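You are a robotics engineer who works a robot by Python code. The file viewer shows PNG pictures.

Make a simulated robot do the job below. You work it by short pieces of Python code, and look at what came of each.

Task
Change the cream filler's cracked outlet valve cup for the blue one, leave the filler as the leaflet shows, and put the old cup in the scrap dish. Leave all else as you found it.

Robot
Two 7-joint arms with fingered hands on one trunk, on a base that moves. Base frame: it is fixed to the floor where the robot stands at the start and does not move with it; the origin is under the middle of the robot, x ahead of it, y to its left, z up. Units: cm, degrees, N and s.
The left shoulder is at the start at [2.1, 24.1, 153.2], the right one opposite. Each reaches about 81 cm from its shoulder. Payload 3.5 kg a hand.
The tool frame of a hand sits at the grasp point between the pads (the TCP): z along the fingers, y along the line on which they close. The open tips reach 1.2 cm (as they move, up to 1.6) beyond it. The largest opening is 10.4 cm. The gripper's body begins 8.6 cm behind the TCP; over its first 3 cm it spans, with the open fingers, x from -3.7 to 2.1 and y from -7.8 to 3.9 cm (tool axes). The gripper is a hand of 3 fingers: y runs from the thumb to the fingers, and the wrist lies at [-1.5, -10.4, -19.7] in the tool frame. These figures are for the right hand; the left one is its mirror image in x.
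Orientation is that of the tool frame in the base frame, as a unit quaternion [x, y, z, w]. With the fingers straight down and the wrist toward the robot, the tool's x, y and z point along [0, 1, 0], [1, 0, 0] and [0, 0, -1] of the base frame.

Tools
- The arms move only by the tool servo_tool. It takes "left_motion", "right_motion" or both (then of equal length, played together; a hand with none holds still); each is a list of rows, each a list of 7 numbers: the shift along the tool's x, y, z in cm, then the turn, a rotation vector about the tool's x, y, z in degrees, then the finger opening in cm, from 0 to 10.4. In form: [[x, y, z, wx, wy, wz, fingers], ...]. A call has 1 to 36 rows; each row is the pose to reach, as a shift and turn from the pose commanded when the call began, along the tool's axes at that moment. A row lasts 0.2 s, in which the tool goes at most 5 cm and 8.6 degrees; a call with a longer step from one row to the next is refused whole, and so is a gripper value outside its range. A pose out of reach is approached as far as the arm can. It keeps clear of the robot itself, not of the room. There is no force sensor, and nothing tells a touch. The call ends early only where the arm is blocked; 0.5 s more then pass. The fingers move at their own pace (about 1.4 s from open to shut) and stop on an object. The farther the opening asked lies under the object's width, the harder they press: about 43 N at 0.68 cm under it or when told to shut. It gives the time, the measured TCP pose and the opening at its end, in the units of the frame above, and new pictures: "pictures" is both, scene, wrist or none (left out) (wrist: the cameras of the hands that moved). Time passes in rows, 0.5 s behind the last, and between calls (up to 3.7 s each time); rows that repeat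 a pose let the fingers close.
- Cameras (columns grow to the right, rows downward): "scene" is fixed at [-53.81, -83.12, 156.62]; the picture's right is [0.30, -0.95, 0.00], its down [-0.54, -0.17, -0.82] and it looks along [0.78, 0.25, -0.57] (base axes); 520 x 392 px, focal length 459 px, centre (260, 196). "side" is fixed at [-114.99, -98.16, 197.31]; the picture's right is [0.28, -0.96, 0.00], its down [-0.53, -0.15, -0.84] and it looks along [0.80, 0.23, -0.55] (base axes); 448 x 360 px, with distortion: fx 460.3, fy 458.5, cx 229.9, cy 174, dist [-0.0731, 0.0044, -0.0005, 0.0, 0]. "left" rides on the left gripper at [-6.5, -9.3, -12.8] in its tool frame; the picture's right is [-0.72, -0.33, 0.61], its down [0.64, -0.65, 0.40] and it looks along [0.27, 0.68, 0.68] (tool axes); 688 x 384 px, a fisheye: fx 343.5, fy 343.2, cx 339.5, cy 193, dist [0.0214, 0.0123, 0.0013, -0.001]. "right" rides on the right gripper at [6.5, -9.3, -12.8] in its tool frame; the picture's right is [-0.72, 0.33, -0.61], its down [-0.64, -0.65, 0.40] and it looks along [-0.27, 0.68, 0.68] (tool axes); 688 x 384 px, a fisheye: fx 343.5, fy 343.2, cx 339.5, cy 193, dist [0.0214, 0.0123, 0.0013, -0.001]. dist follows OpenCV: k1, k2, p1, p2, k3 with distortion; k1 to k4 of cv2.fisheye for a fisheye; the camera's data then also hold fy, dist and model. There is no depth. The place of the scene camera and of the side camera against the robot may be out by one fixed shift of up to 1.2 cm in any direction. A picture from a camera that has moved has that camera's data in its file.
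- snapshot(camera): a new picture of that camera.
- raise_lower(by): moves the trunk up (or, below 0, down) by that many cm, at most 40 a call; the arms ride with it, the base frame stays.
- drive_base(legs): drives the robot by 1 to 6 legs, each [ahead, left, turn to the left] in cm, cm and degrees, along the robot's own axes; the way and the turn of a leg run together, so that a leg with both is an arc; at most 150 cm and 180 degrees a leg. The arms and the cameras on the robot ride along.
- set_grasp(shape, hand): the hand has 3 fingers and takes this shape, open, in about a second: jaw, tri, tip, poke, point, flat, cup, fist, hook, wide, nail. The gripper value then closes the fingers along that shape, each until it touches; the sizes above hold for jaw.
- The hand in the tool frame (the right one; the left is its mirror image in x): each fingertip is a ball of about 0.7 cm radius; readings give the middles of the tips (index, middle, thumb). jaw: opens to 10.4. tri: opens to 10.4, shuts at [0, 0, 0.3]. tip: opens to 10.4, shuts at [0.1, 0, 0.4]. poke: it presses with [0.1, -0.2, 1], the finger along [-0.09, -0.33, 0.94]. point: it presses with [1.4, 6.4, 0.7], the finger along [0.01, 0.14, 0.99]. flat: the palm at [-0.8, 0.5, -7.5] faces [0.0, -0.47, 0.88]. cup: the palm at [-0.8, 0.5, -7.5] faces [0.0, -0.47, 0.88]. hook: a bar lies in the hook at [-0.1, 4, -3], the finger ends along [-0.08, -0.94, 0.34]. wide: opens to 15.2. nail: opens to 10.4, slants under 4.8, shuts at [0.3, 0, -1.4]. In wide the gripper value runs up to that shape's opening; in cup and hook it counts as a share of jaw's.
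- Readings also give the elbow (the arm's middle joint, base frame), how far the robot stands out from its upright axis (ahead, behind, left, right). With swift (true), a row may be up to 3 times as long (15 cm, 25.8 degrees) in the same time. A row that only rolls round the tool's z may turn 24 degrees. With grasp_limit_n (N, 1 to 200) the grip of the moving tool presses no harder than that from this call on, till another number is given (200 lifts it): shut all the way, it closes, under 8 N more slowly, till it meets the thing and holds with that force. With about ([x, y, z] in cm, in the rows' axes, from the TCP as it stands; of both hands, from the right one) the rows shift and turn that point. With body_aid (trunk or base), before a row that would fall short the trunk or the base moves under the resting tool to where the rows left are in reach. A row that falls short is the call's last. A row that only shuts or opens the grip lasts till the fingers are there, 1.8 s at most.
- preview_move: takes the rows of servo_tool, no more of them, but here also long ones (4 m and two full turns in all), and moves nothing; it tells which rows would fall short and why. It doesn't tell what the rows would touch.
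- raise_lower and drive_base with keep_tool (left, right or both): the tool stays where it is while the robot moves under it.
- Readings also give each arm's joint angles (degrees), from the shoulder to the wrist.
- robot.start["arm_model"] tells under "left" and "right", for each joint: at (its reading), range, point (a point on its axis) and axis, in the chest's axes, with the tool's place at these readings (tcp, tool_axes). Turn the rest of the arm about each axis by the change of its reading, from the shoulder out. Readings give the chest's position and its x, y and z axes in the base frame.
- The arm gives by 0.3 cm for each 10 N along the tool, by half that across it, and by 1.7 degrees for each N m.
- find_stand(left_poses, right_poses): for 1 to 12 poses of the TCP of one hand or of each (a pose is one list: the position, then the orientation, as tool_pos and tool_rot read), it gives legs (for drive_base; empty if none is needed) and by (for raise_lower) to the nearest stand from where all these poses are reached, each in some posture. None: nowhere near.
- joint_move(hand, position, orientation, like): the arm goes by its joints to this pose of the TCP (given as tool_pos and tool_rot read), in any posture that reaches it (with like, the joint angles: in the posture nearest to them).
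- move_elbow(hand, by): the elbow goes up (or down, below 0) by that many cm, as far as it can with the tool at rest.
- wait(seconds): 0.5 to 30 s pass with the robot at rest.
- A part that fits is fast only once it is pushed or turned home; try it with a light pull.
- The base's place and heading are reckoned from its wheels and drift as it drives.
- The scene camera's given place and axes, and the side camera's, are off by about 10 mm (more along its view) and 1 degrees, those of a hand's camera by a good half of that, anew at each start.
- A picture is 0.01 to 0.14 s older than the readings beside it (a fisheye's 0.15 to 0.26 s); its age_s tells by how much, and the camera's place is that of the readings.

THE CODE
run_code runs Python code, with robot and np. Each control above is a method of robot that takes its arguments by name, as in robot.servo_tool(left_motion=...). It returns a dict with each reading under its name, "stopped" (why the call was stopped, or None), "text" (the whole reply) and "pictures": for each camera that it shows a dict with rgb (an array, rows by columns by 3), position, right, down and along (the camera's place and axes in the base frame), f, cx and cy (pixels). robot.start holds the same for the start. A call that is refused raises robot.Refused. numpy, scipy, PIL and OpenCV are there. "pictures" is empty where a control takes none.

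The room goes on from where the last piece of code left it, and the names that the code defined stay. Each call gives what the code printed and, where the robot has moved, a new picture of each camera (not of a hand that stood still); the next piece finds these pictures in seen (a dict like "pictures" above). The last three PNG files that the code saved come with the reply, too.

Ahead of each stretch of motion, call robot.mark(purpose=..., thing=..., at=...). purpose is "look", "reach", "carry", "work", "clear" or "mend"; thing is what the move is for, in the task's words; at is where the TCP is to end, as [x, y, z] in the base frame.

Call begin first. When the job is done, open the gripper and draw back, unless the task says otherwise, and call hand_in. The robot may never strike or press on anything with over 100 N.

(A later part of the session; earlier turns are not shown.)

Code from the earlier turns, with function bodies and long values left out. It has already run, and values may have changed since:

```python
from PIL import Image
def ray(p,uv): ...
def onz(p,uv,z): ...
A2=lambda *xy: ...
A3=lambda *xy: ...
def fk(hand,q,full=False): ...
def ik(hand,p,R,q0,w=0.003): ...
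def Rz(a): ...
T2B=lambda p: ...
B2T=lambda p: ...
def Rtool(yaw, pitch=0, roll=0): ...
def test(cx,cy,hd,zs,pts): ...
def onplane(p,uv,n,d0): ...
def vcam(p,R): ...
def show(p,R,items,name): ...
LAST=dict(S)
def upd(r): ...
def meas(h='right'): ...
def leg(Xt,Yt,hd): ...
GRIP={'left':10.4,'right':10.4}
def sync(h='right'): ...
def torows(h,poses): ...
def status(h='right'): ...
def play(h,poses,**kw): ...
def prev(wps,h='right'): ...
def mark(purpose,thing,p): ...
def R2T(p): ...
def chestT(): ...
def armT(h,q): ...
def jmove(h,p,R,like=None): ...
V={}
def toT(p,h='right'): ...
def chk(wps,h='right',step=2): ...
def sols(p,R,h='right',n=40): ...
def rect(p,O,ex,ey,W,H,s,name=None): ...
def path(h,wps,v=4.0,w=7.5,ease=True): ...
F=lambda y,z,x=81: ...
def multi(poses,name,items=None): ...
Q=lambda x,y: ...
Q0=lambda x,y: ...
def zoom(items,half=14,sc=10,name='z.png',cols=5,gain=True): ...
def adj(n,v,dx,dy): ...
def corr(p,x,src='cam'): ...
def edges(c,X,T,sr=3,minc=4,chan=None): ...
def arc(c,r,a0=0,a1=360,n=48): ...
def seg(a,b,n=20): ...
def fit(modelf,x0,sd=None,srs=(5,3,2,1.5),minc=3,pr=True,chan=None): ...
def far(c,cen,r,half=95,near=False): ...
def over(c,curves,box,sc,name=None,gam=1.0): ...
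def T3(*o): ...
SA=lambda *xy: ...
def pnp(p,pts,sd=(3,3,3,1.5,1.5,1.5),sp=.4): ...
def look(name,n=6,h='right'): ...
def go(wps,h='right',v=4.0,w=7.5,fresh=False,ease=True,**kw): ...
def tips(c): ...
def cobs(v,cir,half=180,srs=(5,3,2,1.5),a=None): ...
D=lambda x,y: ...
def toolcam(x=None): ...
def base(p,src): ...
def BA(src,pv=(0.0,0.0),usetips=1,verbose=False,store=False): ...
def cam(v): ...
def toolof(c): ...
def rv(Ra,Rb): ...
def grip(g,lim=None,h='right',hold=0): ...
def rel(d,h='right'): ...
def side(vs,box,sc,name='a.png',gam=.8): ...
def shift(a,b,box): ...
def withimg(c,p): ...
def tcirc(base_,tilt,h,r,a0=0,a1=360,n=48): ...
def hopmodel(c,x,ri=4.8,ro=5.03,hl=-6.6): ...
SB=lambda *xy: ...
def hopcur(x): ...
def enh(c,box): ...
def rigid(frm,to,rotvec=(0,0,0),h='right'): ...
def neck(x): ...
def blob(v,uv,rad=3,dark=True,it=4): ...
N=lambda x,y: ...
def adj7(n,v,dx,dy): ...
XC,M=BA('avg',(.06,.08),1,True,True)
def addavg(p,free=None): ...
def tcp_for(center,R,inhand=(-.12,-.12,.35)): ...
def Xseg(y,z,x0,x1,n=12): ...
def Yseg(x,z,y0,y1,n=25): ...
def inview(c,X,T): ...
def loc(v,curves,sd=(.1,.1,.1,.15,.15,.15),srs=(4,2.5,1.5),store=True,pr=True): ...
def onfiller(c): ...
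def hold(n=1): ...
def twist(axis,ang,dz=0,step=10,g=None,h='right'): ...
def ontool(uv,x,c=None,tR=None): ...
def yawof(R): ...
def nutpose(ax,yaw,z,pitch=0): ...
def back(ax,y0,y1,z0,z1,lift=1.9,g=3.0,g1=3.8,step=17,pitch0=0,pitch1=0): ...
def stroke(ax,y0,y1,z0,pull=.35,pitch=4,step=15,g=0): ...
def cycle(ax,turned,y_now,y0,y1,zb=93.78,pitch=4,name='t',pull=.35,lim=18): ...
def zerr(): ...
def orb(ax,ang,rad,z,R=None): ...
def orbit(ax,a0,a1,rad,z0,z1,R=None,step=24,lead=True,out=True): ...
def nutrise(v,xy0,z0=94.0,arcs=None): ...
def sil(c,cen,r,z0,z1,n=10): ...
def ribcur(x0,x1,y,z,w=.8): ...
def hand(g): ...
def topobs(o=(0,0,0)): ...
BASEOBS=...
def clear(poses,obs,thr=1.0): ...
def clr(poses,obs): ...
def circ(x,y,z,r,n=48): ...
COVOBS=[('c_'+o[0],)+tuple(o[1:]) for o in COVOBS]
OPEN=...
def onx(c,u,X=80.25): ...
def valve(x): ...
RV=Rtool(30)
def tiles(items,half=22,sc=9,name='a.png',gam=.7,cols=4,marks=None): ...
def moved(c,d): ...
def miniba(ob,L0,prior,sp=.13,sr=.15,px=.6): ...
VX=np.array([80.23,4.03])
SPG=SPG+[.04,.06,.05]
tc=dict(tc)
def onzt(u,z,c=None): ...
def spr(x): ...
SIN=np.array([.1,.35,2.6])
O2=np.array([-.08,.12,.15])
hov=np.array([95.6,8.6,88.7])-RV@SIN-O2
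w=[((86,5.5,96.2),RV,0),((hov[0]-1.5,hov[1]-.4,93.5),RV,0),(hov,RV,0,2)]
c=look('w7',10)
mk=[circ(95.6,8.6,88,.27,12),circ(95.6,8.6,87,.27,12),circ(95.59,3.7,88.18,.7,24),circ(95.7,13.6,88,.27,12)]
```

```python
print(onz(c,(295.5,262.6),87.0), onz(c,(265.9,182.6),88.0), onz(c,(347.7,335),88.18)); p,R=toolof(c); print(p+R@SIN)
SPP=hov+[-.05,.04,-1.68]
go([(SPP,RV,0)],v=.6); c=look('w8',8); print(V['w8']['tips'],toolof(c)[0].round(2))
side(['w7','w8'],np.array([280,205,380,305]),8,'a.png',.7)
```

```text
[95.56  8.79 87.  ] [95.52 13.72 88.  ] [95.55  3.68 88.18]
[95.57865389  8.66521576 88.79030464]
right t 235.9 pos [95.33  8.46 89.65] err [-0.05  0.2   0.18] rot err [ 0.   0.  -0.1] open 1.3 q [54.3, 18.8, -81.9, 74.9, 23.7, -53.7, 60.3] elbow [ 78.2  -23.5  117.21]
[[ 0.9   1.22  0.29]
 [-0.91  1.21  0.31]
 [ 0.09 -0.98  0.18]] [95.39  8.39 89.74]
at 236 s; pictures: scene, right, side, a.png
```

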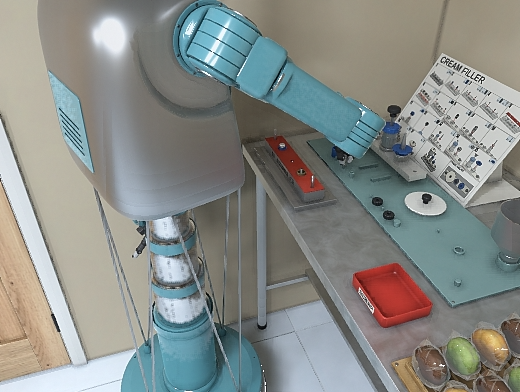

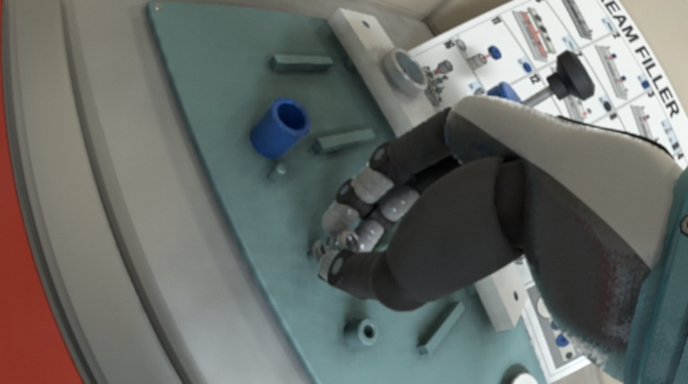

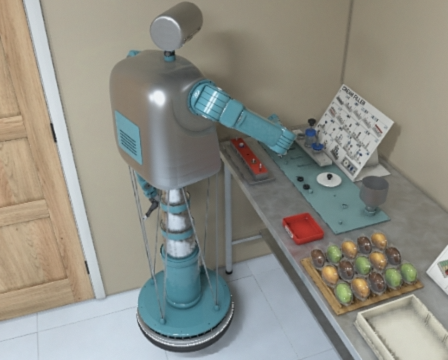

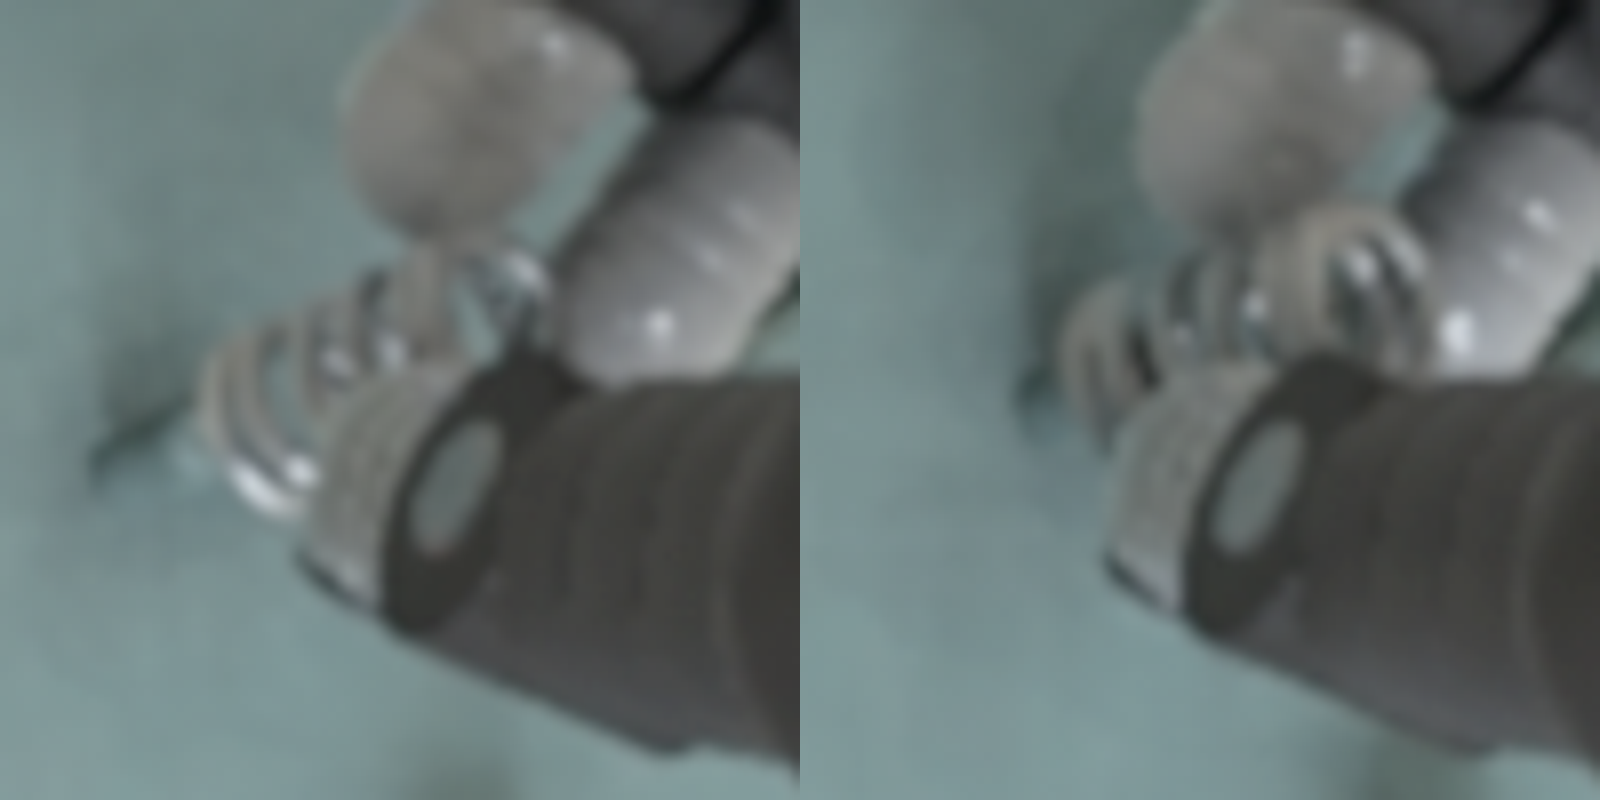

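```python
c=look('w8',12); c7=cam('w7')
print('tube',onz(c,(367,333),88.18))
mk=[circ(95.56,8.74,88,.27,12),circ(95.56,8.74,87,.27,12),circ(95.56,8.74,88,.66,24)]
box=np.array([295,215,365,280])
def ench(c,box,sc):
    im=Image.fromarray(c['rgb']).crop(tuple(box)); a=np.array(im.resize((int(im.width*sc),int(im.height*sc)),Image.LANCZOS)).astype(float)
    lo,hi=np.percentile(a,.5),np.percentile(a,99.5); return (np.clip((a-lo)/(hi-lo),0,1)**.85*255).astype(np.uint8)
Image.fromarray(np.hstack([over(c,mk,box,11,None,.7),ench(c,box,11)])).save('a.png')
tiles([('w7',(95.56,3.68,88.18)),('w7',(95.52,13.72,87.6)),('w7',(95.56,8.7,87.6)),('w8',(95.56,3.68,88.18)),('w8',(95.52,13.72,87.6)),('w8',(95.56,8.7,87.6))],half=18,sc=13,name='b.png',cols=3,
 marks=[[circ(95.55,3.68,88.18,.7,24)],[circ(95.55,13.72,88,.28,12),circ(95.55,13.72,87,.28,12)],[circ(95.55,8.7,88,.28,12),circ(95.55,8.7,87,.28,12)]]*2)
```

```text
tube [95.6   3.62 88.18]
at 236 s; pictures: a.png, b.png
```

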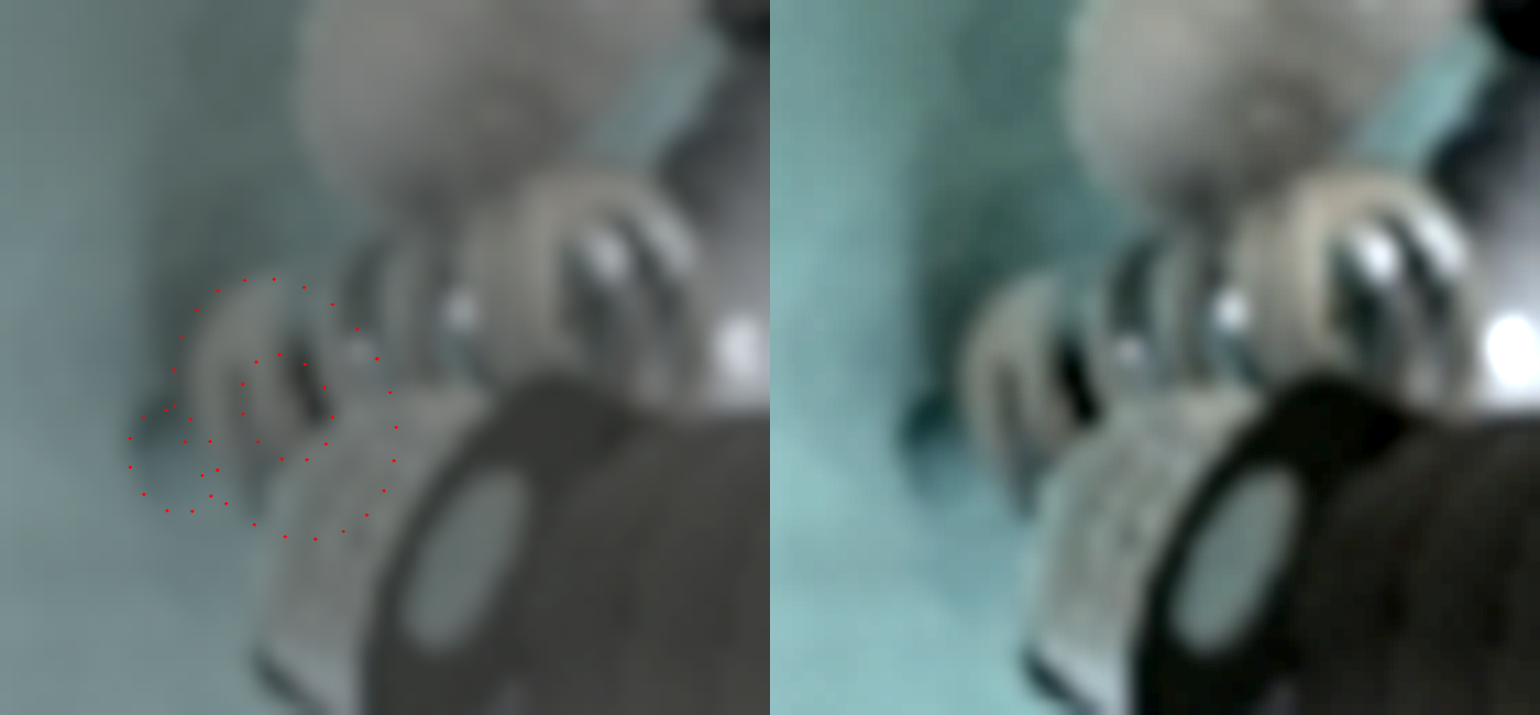

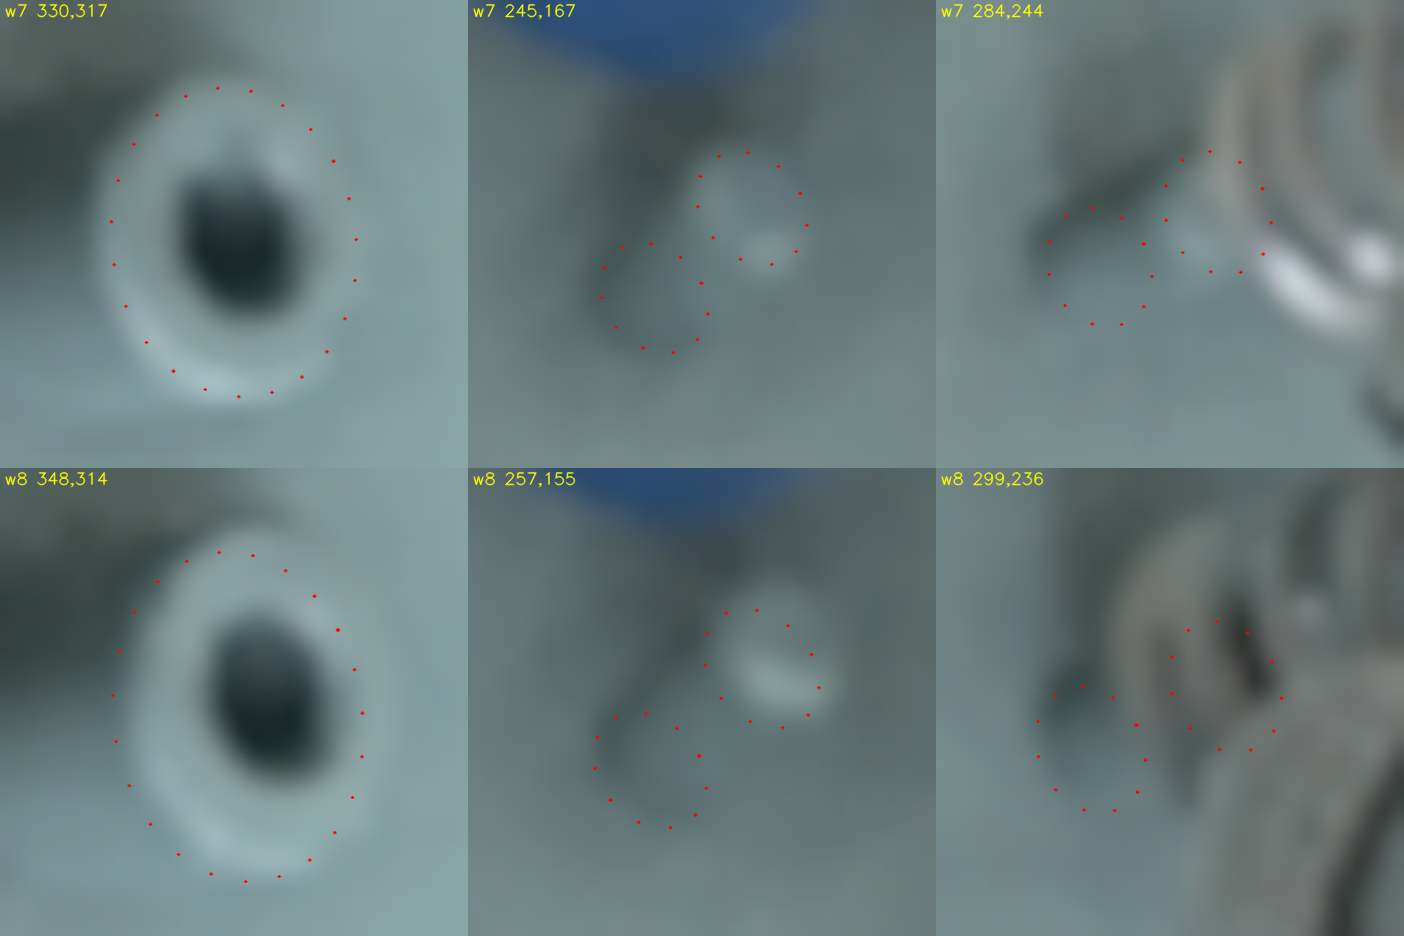

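```python
c=cam('w8')
# camera refinement from the tube and the other peg
def pegs(x):
    L=[]
    for cc,d in((cam('w7'),x[0:2]),(cam('w8'),x[2:4])):
        o=np.r_[d,0]
        L+=[(cc,*arc(np.array([95.55,3.68,88.18])+o,x[4],0,360,36)),(cc,*arc(np.array([95.55,3.68,88.18])+o,x[5],0,360,24))]
    return L
x=fit(pegs,[0,0,.1,0,.75,.36],[.3]*4+[.1,.1],srs=(2,1.5),minc=2)
print('other peg top',onz(cam('w7'),(245+(748-468)/13-.5,167+205/13-.5),88.0),onz(c,(257+(775-468)/13-.5,155+(652-468)/13-.5),88.0))
print('this peg base',onz(cam('w7'),(284+(1090-936)/13-.5,244+258/13-.5),87.0),onz(c,(299+(1100-936)/13-.5,236+(735-468)/13-.5),87.0))
tc=dict(toolcam()); tc['rgb']=V['w8']['rgb']
def ring(cen,ax,r,a0,a1,n=24):
    ax=ax/np.linalg.norm(ax); e1=np.cross([0,1,0],ax); e1/=np.linalg.norm(e1); e2=np.cross(ax,e1); a=np.radians(np.linspace(a0,a1,n))
    return np.array(cen)+r*(np.outer(np.cos(a),e1)+np.outer(np.sin(a),e2)),-np.outer(np.sin(a),e1)+np.outer(np.cos(a),e2)
def sprm(x,cc=None,L=2.45):
    cc=cc or tc; f=np.array(x[:3]); ax=np.array([x[3],x[4],1.]); ax/=np.linalg.norm(ax); t=f-L*ax
    return [(cc,*ring(f-.08*ax,ax,.66,-65,35)),(cc,*ring(t+.08*ax,ax,.66,50,170))]
for zf in (1.55,1.7,1.85):
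    x=fit(sprm,[.2,.35,zf,.05,.03],[.5,.5,.001,.2,.2],srs=(3,2,1.5),minc=2); p,R=toolof(c); print('  foot T',(p+R@x[:3]).round(2),'at grip',(x[:2]-(x[2]-.27)*x[3:5]).round(2))
    if zf==1.7: xs=x
over(tc,[m[1] for m in sprm(xs)],np.array([295,215,365,280]),14,'a.png',.7)
```

```text
fit [-0.012 -0.004  0.164 -0.035  0.736  0.343] n 110 of 120 med px 0.26
other peg top [95.54 13.74 88.  ] [95.66 13.77 88.  ]
this peg base [95.52  8.76 87.  ] [95.63  8.74 87.  ]
  fit [0.244 0.24  1.55  0.018 0.126] n 40 of 48 med px 0.08
  foot T [95.48  8.72 88.19] at grip [0.22 0.08]
  fit [0.193 0.333 1.7   0.039 0.108] n 42 of 48 med px 0.09
  foot T [95.59  8.72 88.04] at grip [0.14 0.18]
  fit [0.141 0.423 1.85  0.056 0.087] n 42 of 48 med px 0.08
  foot T [95.69  8.72 87.89] at grip [0.05 0.29]
at 236 s; pictures: a.png
```

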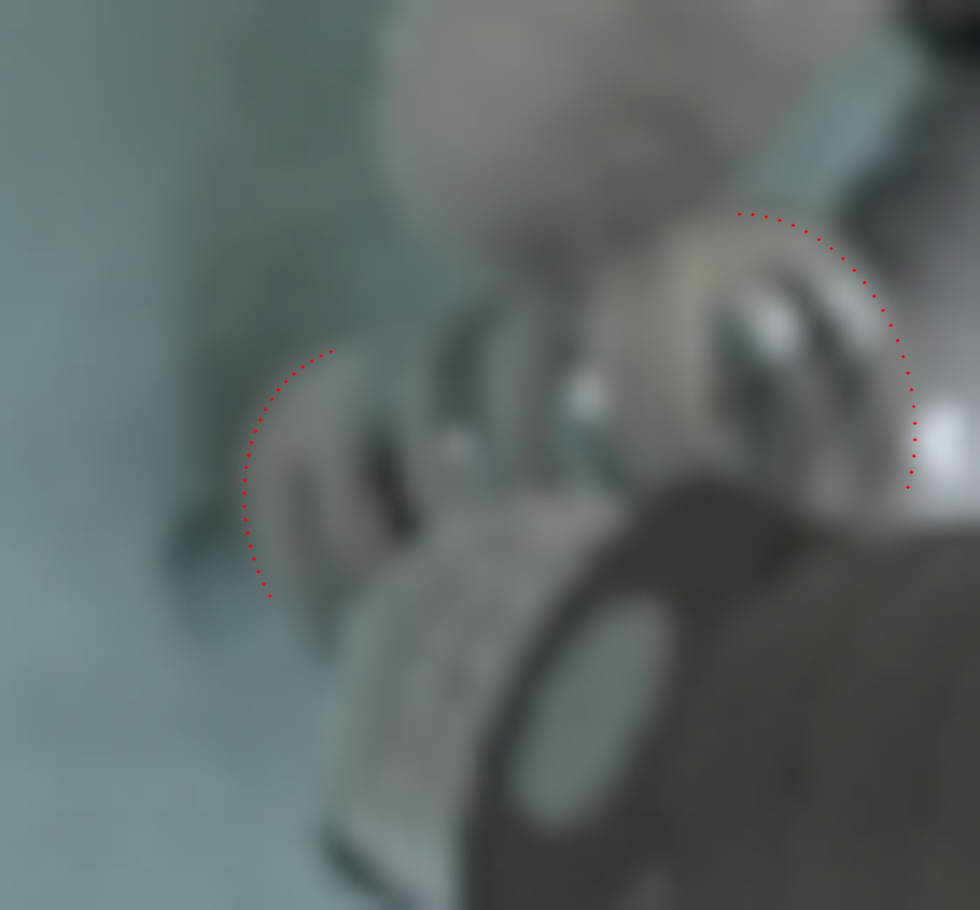

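```python
ims=[]
for v in('w6','w7'):
    tc=dict(toolcam()); tc['rgb']=V[v]['rgb']
    for zf in (2.45,2.6,2.75):
        x=fit(lambda x:sprm(x,tc),[.1,.35,zf,0,0],[.5,.5,.001,.2,.2],srs=(3,2,1.5),minc=2); p,R=toolof(cam(v)); print('  foot T',(p+R@x[:3]).round(2),'at grip',(x[:2]-(x[2]-.27)*x[3:5]).round(2))
        if zf==2.6: xs=x
    ims.append(over(tc,[m[1] for m in sprm(xs,tc)],np.array([295,215,365,280]),11,None,.7))
Image.fromarray(np.hstack(ims)).save('a.png')
```

```text
fit [ 1.28e-01  2.41e-01  2.45e+00  1.00e-03 -1.50e-02] n 47 of 48 med px 0.11
  foot T [80.35  4.23 93.91] at grip [0.12 0.27]
  fit [ 0.079  0.322  2.6    0.018 -0.04 ] n 47 of 48 med px 0.12
  foot T [80.44  4.23 93.76] at grip [0.04 0.41]
  fit [ 0.029  0.402  2.75   0.036 -0.067] n 48 of 48 med px 0.17
  foot T [80.54  4.23 93.61] at grip [-0.06  0.57]
  fit [0.182 0.195 2.45  0.084 0.008] n 38 of 48 med px 0.21
  foot T [95.4   8.66 88.94] at grip [-0.    0.18]
  fit [0.189 0.549 2.6   0.134 0.119] n 36 of 48 med px 0.25
  foot T [95.71  8.84 88.79] at grip [-0.12  0.27]
  fit [0.04  0.461 2.75  0.017 0.114] n 37 of 48 med px 0.18
  foot T [95.7   8.67 88.64] at grip [-0.    0.18]
at 236 s; pictures: a.png
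```

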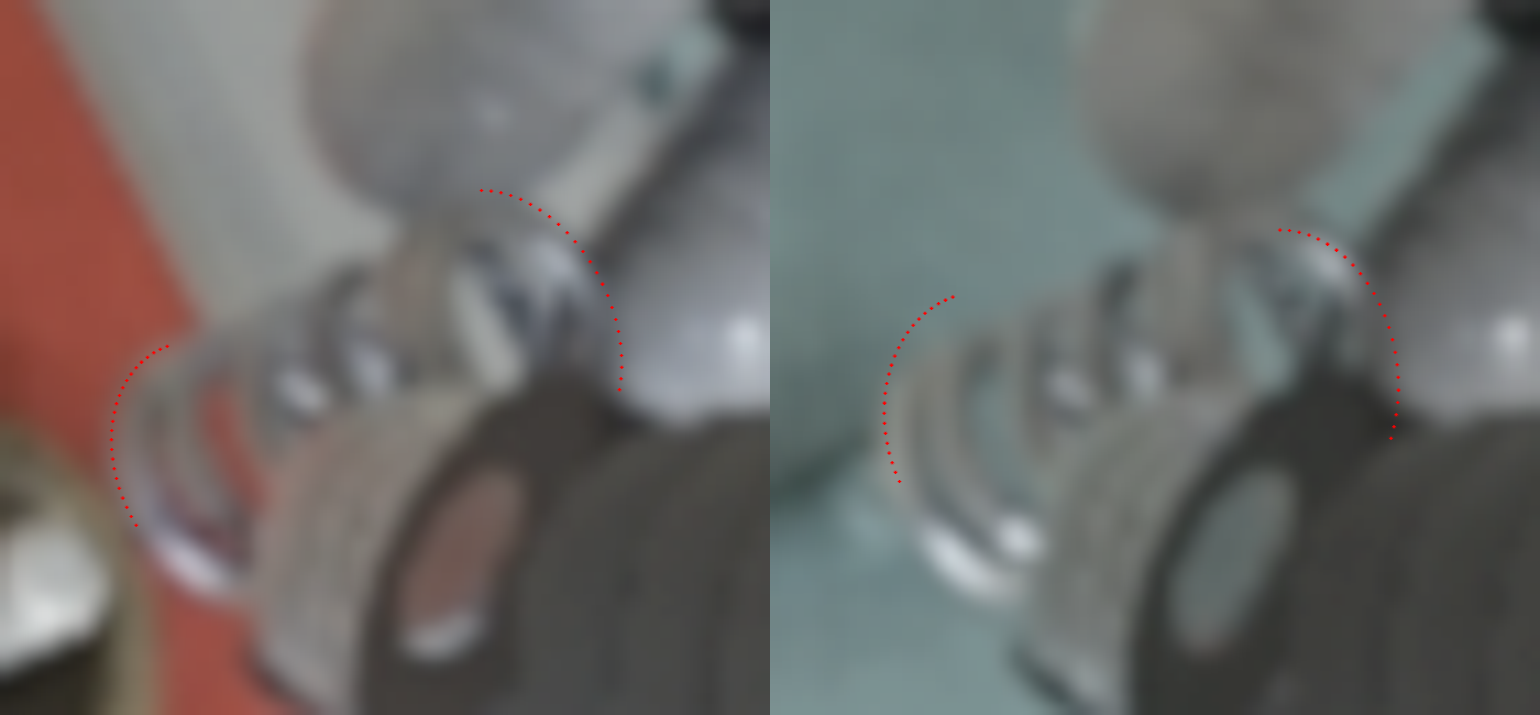

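```python
mark('mend','outlet valve spring',SPP-[0,0,.8])
go([(SPP+[.07,.08,.3],RV,0)],v=.5); c=look('w9',12); print(V['w9']['tips'],toolof(c)[0].round(2))
tc=dict(toolcam()); tc['rgb']=V['w9']['rgb']
for zf in (1.6,1.75,1.9):
    x=fit(lambda x:sprm(x,tc),[.19,.35,zf,.04,.1],[.5,.5,.001,.2,.2],srs=(2,1.5),minc=2); p,R=toolof(c); print('  foot T',(p+R@x[:3]).round(2),'at grip',(x[:2]-(x[2]-.27)*x[3:5]).round(2))
    if zf==1.75: xs=x
def tubeoff(c,x0=(0,0)): return fit(lambda d:[(c,*arc(np.array([95.55+d[0],3.68+d[1],88.18]),.736,0,360,36)),(c,*arc(np.array([95.55+d[0],3.68+d[1],88.18]),.343,0,360,24))],x0,[.3,.3],srs=(3,2,1.5),minc=2)
d=tubeoff(c)
Image.fromarray(np.hstack([over(tc,[m[1] for m in sprm(xs,tc)],box,11,None,.7),ench(c,box,11)])).save('a.png')
```

```text
right t 236.8 pos [95.38  8.3  89.78] err [-0.07 -0.03  0.01] rot err [ 0.   0.  -0.2] open 1.06 q [54.6, 18.7, -81.8, 74.8, 24.0, -53.9, 60.1] elbow [ 78.31 -23.47 117.57]
[[ 0.88  1.25  0.4 ]
 [-0.94  1.14  0.43]
 [ 0.09 -0.98  0.18]] [95.5   8.33 89.82]
  fit [ 0.241  0.113  1.6    0.031 -0.09 ] n 34 of 48 med px 0.08
  foot T [95.48  8.6  88.22] at grip [0.2  0.23]
  fit [0.168 0.292 1.75  0.035 0.099] n 42 of 48 med px 0.16
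  foot T [95.67  8.62 88.07] at grip [0.12 0.14]
  fit [0.116 0.379 1.9   0.054 0.077] n 42 of 48 med px 0.16
  foot T [95.77  8.62 87.92] at grip [0.03 0.25]
  fit [ 0.094 -0.039] n 53 of 60 med px 0.3
at 237 s; pictures: scene, side, a.png
```

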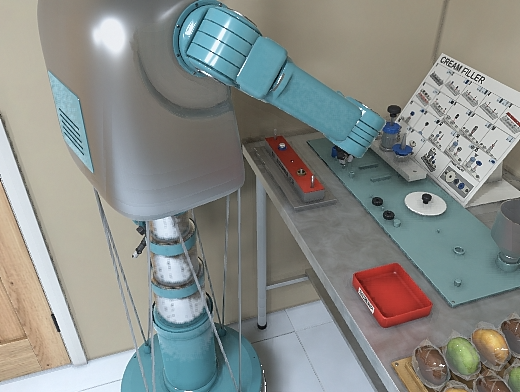

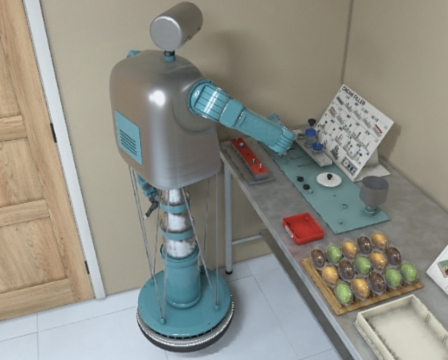

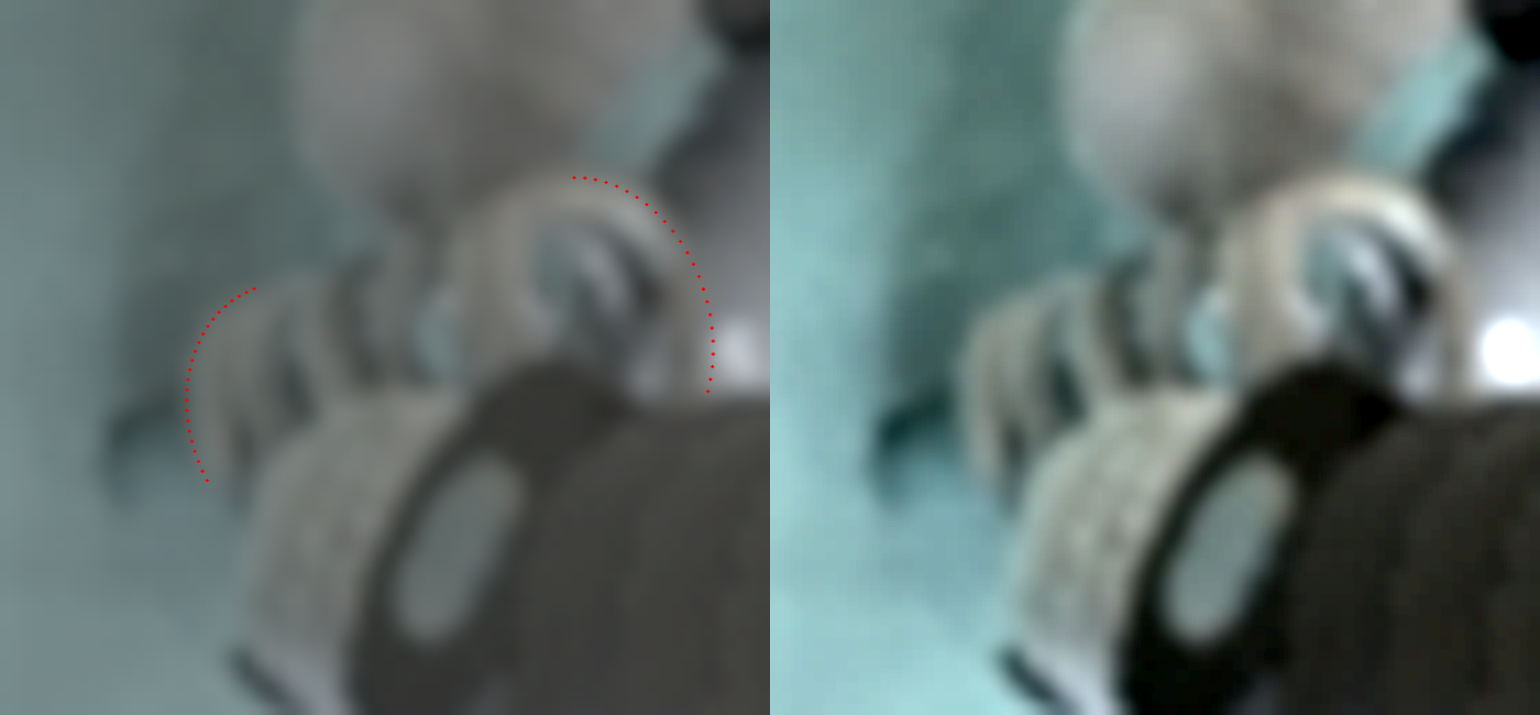

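```python
go([(SPP+[.06,.09,-.2],RV,0)],v=.3); c=look('w10',12); print(V['w10']['tips'],toolof(c)[0].round(2)); d=tubeoff(c)
Image.fromarray(np.hstack([ench(V['w9'],box,11),ench(c,box,11)])).save('a.png')
```

```text
right t 237.9 pos [95.22  8.38 89.31] err [-0.22  0.03  0.04] rot err [ 0.   0.  -0.2] open 1.06 q [54.0, 18.4, -81.9, 74.0, 23.3, -53.2, 60.3] elbow [ 77.97 -23.33 117.46]
[[ 0.88  1.25  0.4 ]
 [-0.84  1.19  0.24]
 [ 0.09 -0.98  0.18]] [95.27  8.37 89.32]
  fit [-0.146 -0.107] n 53 of 60 med px 0.32
at 238 s; pictures: scene, right, side, a.png
```

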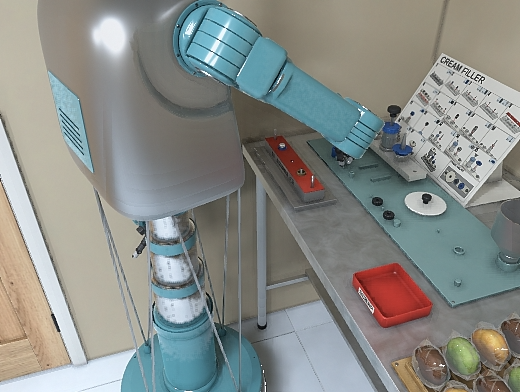

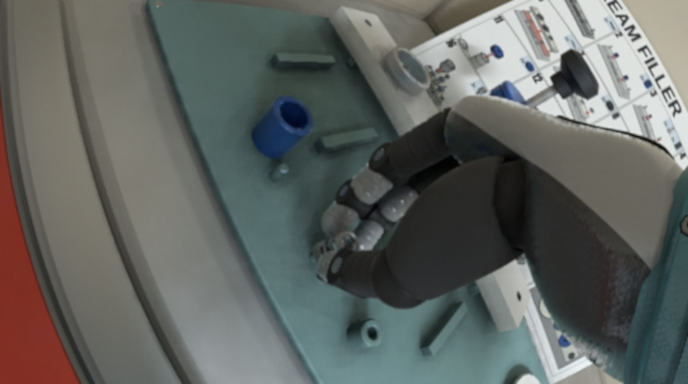

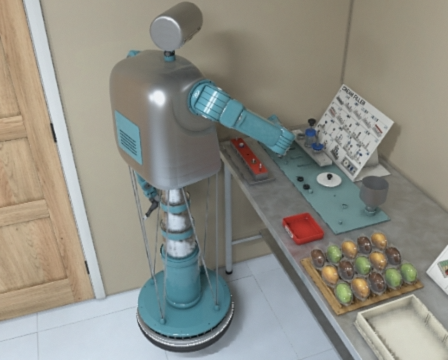

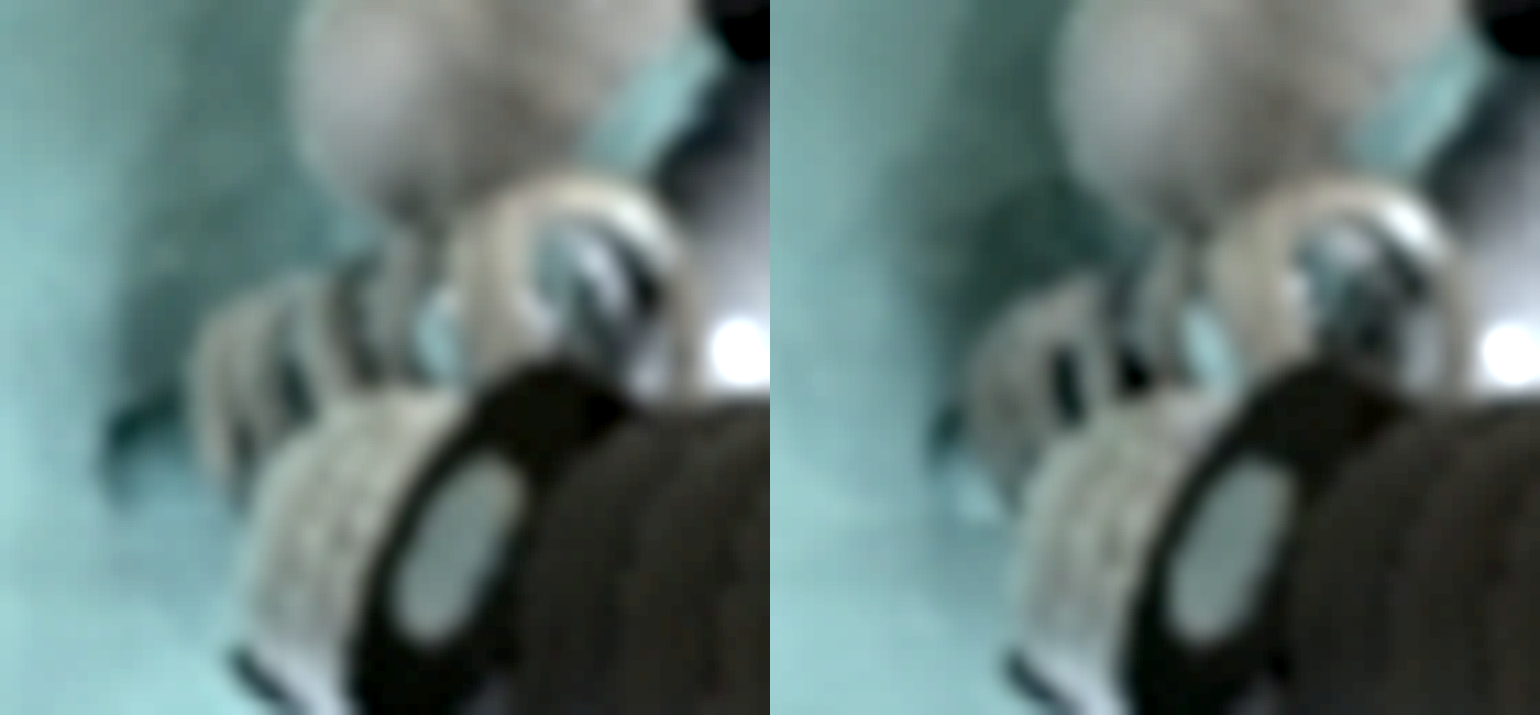

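```python
mark('carry','outlet valve spring',SPP-[0,0,.75]); SPQ=SPP+[.08,.12,-.7]
go([(SPQ,RV,0)],v=.3); c=look('w11',8)
mark('clear','outlet valve spring',SPQ+[0,0,3.5]); grip(2.4); go([(SPQ+[0,0,3.3],RV,2.4)],v=1.5); c=look('w12',10); d=tubeoff(c)
Image.fromarray(np.hstack([ench(V['w11'],box,11),ench(c,box-[25,-10,25,-10],11)])).save('a.png')
```

```text
right t 239.0 pos [95.27  8.45 88.79] err [-0.18  0.07  0.02] rot err [ 0.   0.  -0.2] open 1.06 q [53.6, 18.0, -81.9, 73.1, 23.0, -52.5, 60.3] elbow [ 78.01 -22.96 117.13]
right t 240.3 pos [95.28  8.45 88.8 ] err [-0.18  0.07  0.03] rot err [ 0.   0.  -0.2] open 2.49 q [53.6, 18.0, -81.9, 73.1, 23.0, -52.6, 60.3] elbow [ 78.07 -22.94 117.14]
right t 241.6 pos [95.36  8.45 92.09] err [-0.1   0.07  0.02] rot err [ 0.   0.  -0.2] open 2.47 q [55.7, 20.1, -80.3, 79.1, 25.2, -57.6, 59.4] elbow [ 78.83 -23.64 118.26]
  fit [ 0.007 -0.148] n 58 of 60 med px 0.25
at 242 s; pictures: scene, right, side, a.png
```

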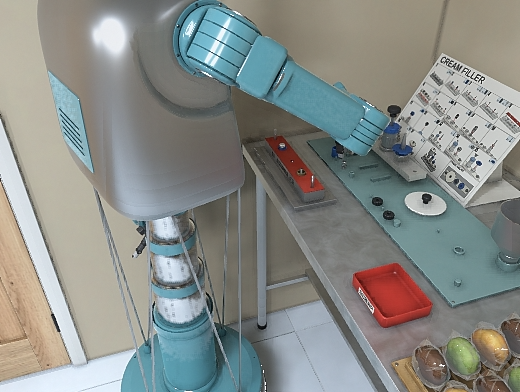

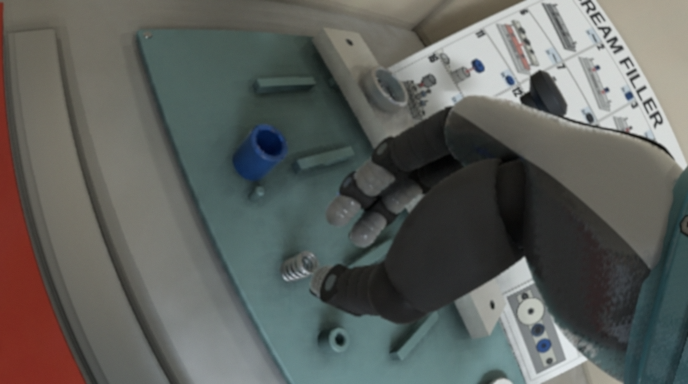

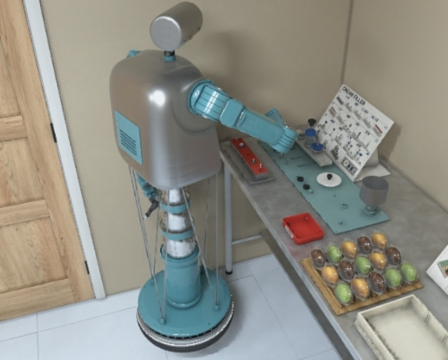

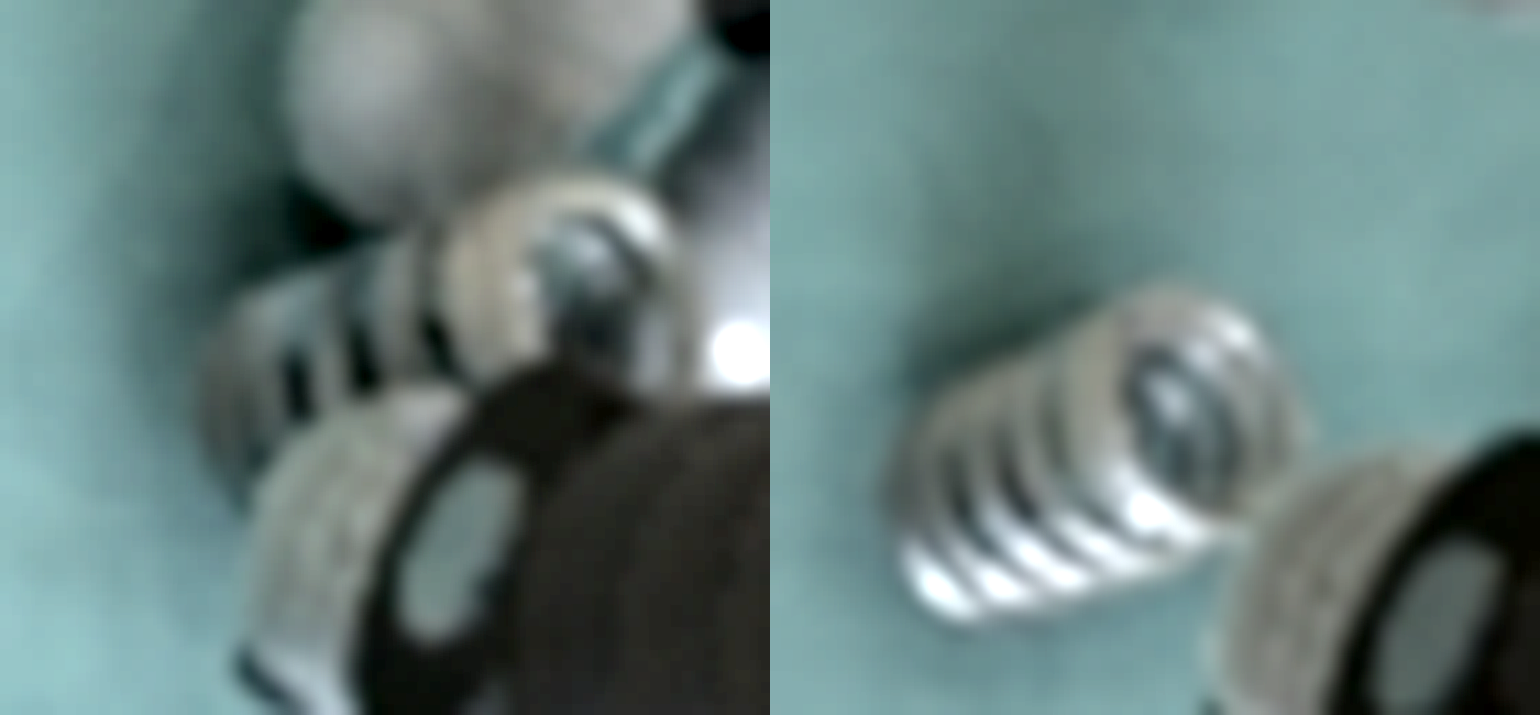

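```python
c=cam('w12')
def sprw(x,c=c): return [(c,*far(c,(x[0],x[1],87.08),x[3],60,True)),(c,*far(c,(x[0],x[1],x[2]-.08),x[3],85)),*[(c,*s) for s in sil(c,x,x[3],87.3,89.2)]]
xs=fit(sprw,[95.55,8.6,89.45,.66],srs=(3,2,1.5),minc=2); SPR0=xs
mark('reach','outlet valve poppet',[80.25,4.03,92.2])
r=upd(robot.set_grasp(shape='tip',hand='right')); GRIP['right']=10.4; print(LAST['right_fingertips'],LAST['right_opening'])
w=[((90,7,95),RV,6),((83,4.6,95),RV,2.2),((80.25,3.9,94),RV,1.8,2)]
clear(path('right',w),OPEN+BASEOBS+COVOBS,2.)
go(w,v=3.5); c=look('x1',10); print(V['x1']['tips'],V['x1']['open'],toolof(c)[0].round(2))
over(c,[circ(*VX,91.15,1.26,36),circ(*VX,92.27,.31,12)],np.array([270,185,400,305]),9,'a.png',.7)
```

```text
fit [95.475  8.554 89.238  0.654] n 87 of 92 med px 0.27
[[0.1, 5.63, 0.35], [-1.0, -0.44, -4.34], [-0.04, -5.75, 0.15]] 9.46
clearance {'outlet': (0.04, 7, [0.6, 1.6, 0.4])} rows 8
right t 244.9 pos [80.07  3.95 93.99] err [-0.18  0.05 -0.01] rot err [ 0.   0.  -0.2] open 1.86 q [47.2, 30.1, -86.5, 116.6, 10.7, -80.2, 77.0] elbow [ 76.15 -30.05 115.91]
[[-0.02  1.65  0.32]
 [-1.01 -0.36 -4.73]
 [-0.02 -1.73  0.27]] 1.86 [80.11  3.95 94.05]
at 245 s; pictures: scene, right, side, a.png
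```

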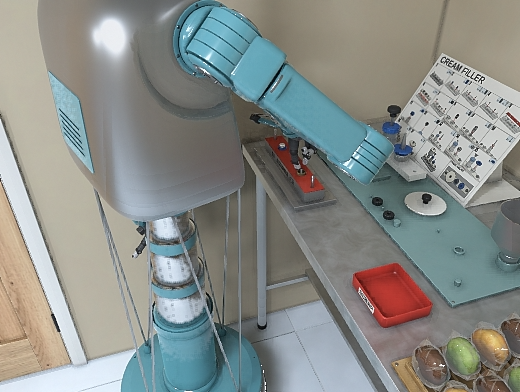

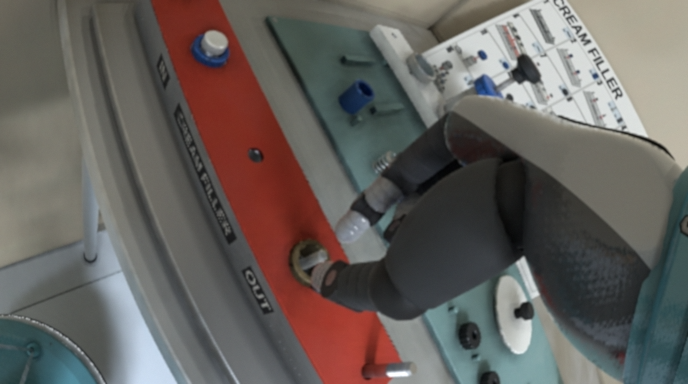

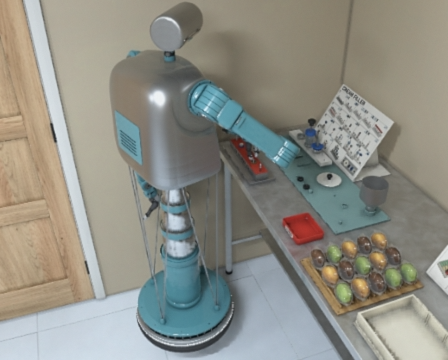

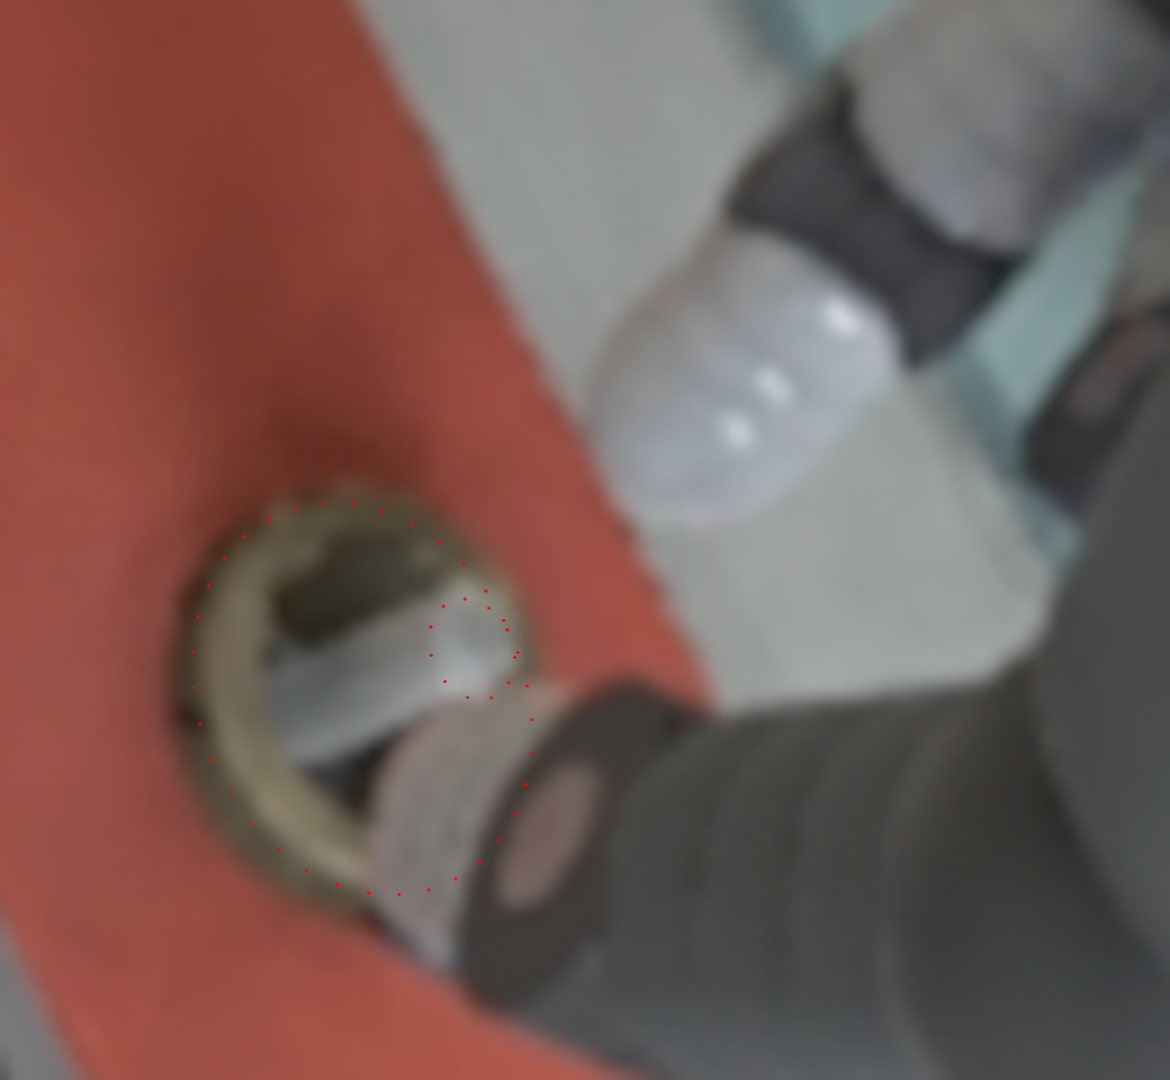

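```python
POG=np.array([80.38,4.02,92.25])
go([(POG,RV,1.5)],v=1.0); c=look('x2',10); print(V['x2']['tips'],V['x2']['open'],toolof(c)[0].round(2))
tc=dict(toolcam()); tc['rgb']=c['rgb']
a=over(c,[circ(*VX,91.15,1.26,36),circ(*VX,92.27,.31,12)],np.array([295,205,385,295]),9,None,.7)
b=over(tc,[circ(0.03,-.04,0,.31,12),circ(0.03,-.04,1.12,1.26,36)],np.array([295,205,385,295]),9,None,.7); Image.fromarray(np.hstack([a,b])).save('a.png')
```

```text
right t 246.2 pos [80.2   4.18 92.3 ] err [-0.18  0.16  0.05] rot err [ 0.   0.  -0.2] open 1.72 q [45.9, 29.4, -87.0, 113.5, 9.0, -77.7, 77.1] elbow [ 75.86 -29.86 115.34]
[[ 0.01  1.5   0.4 ]
 [-0.88 -0.41 -4.61]
 [-0.04 -1.5   0.22]] 1.72 [80.31  4.15 92.32]
at 246 s; pictures: scene, right, side, a.png
```

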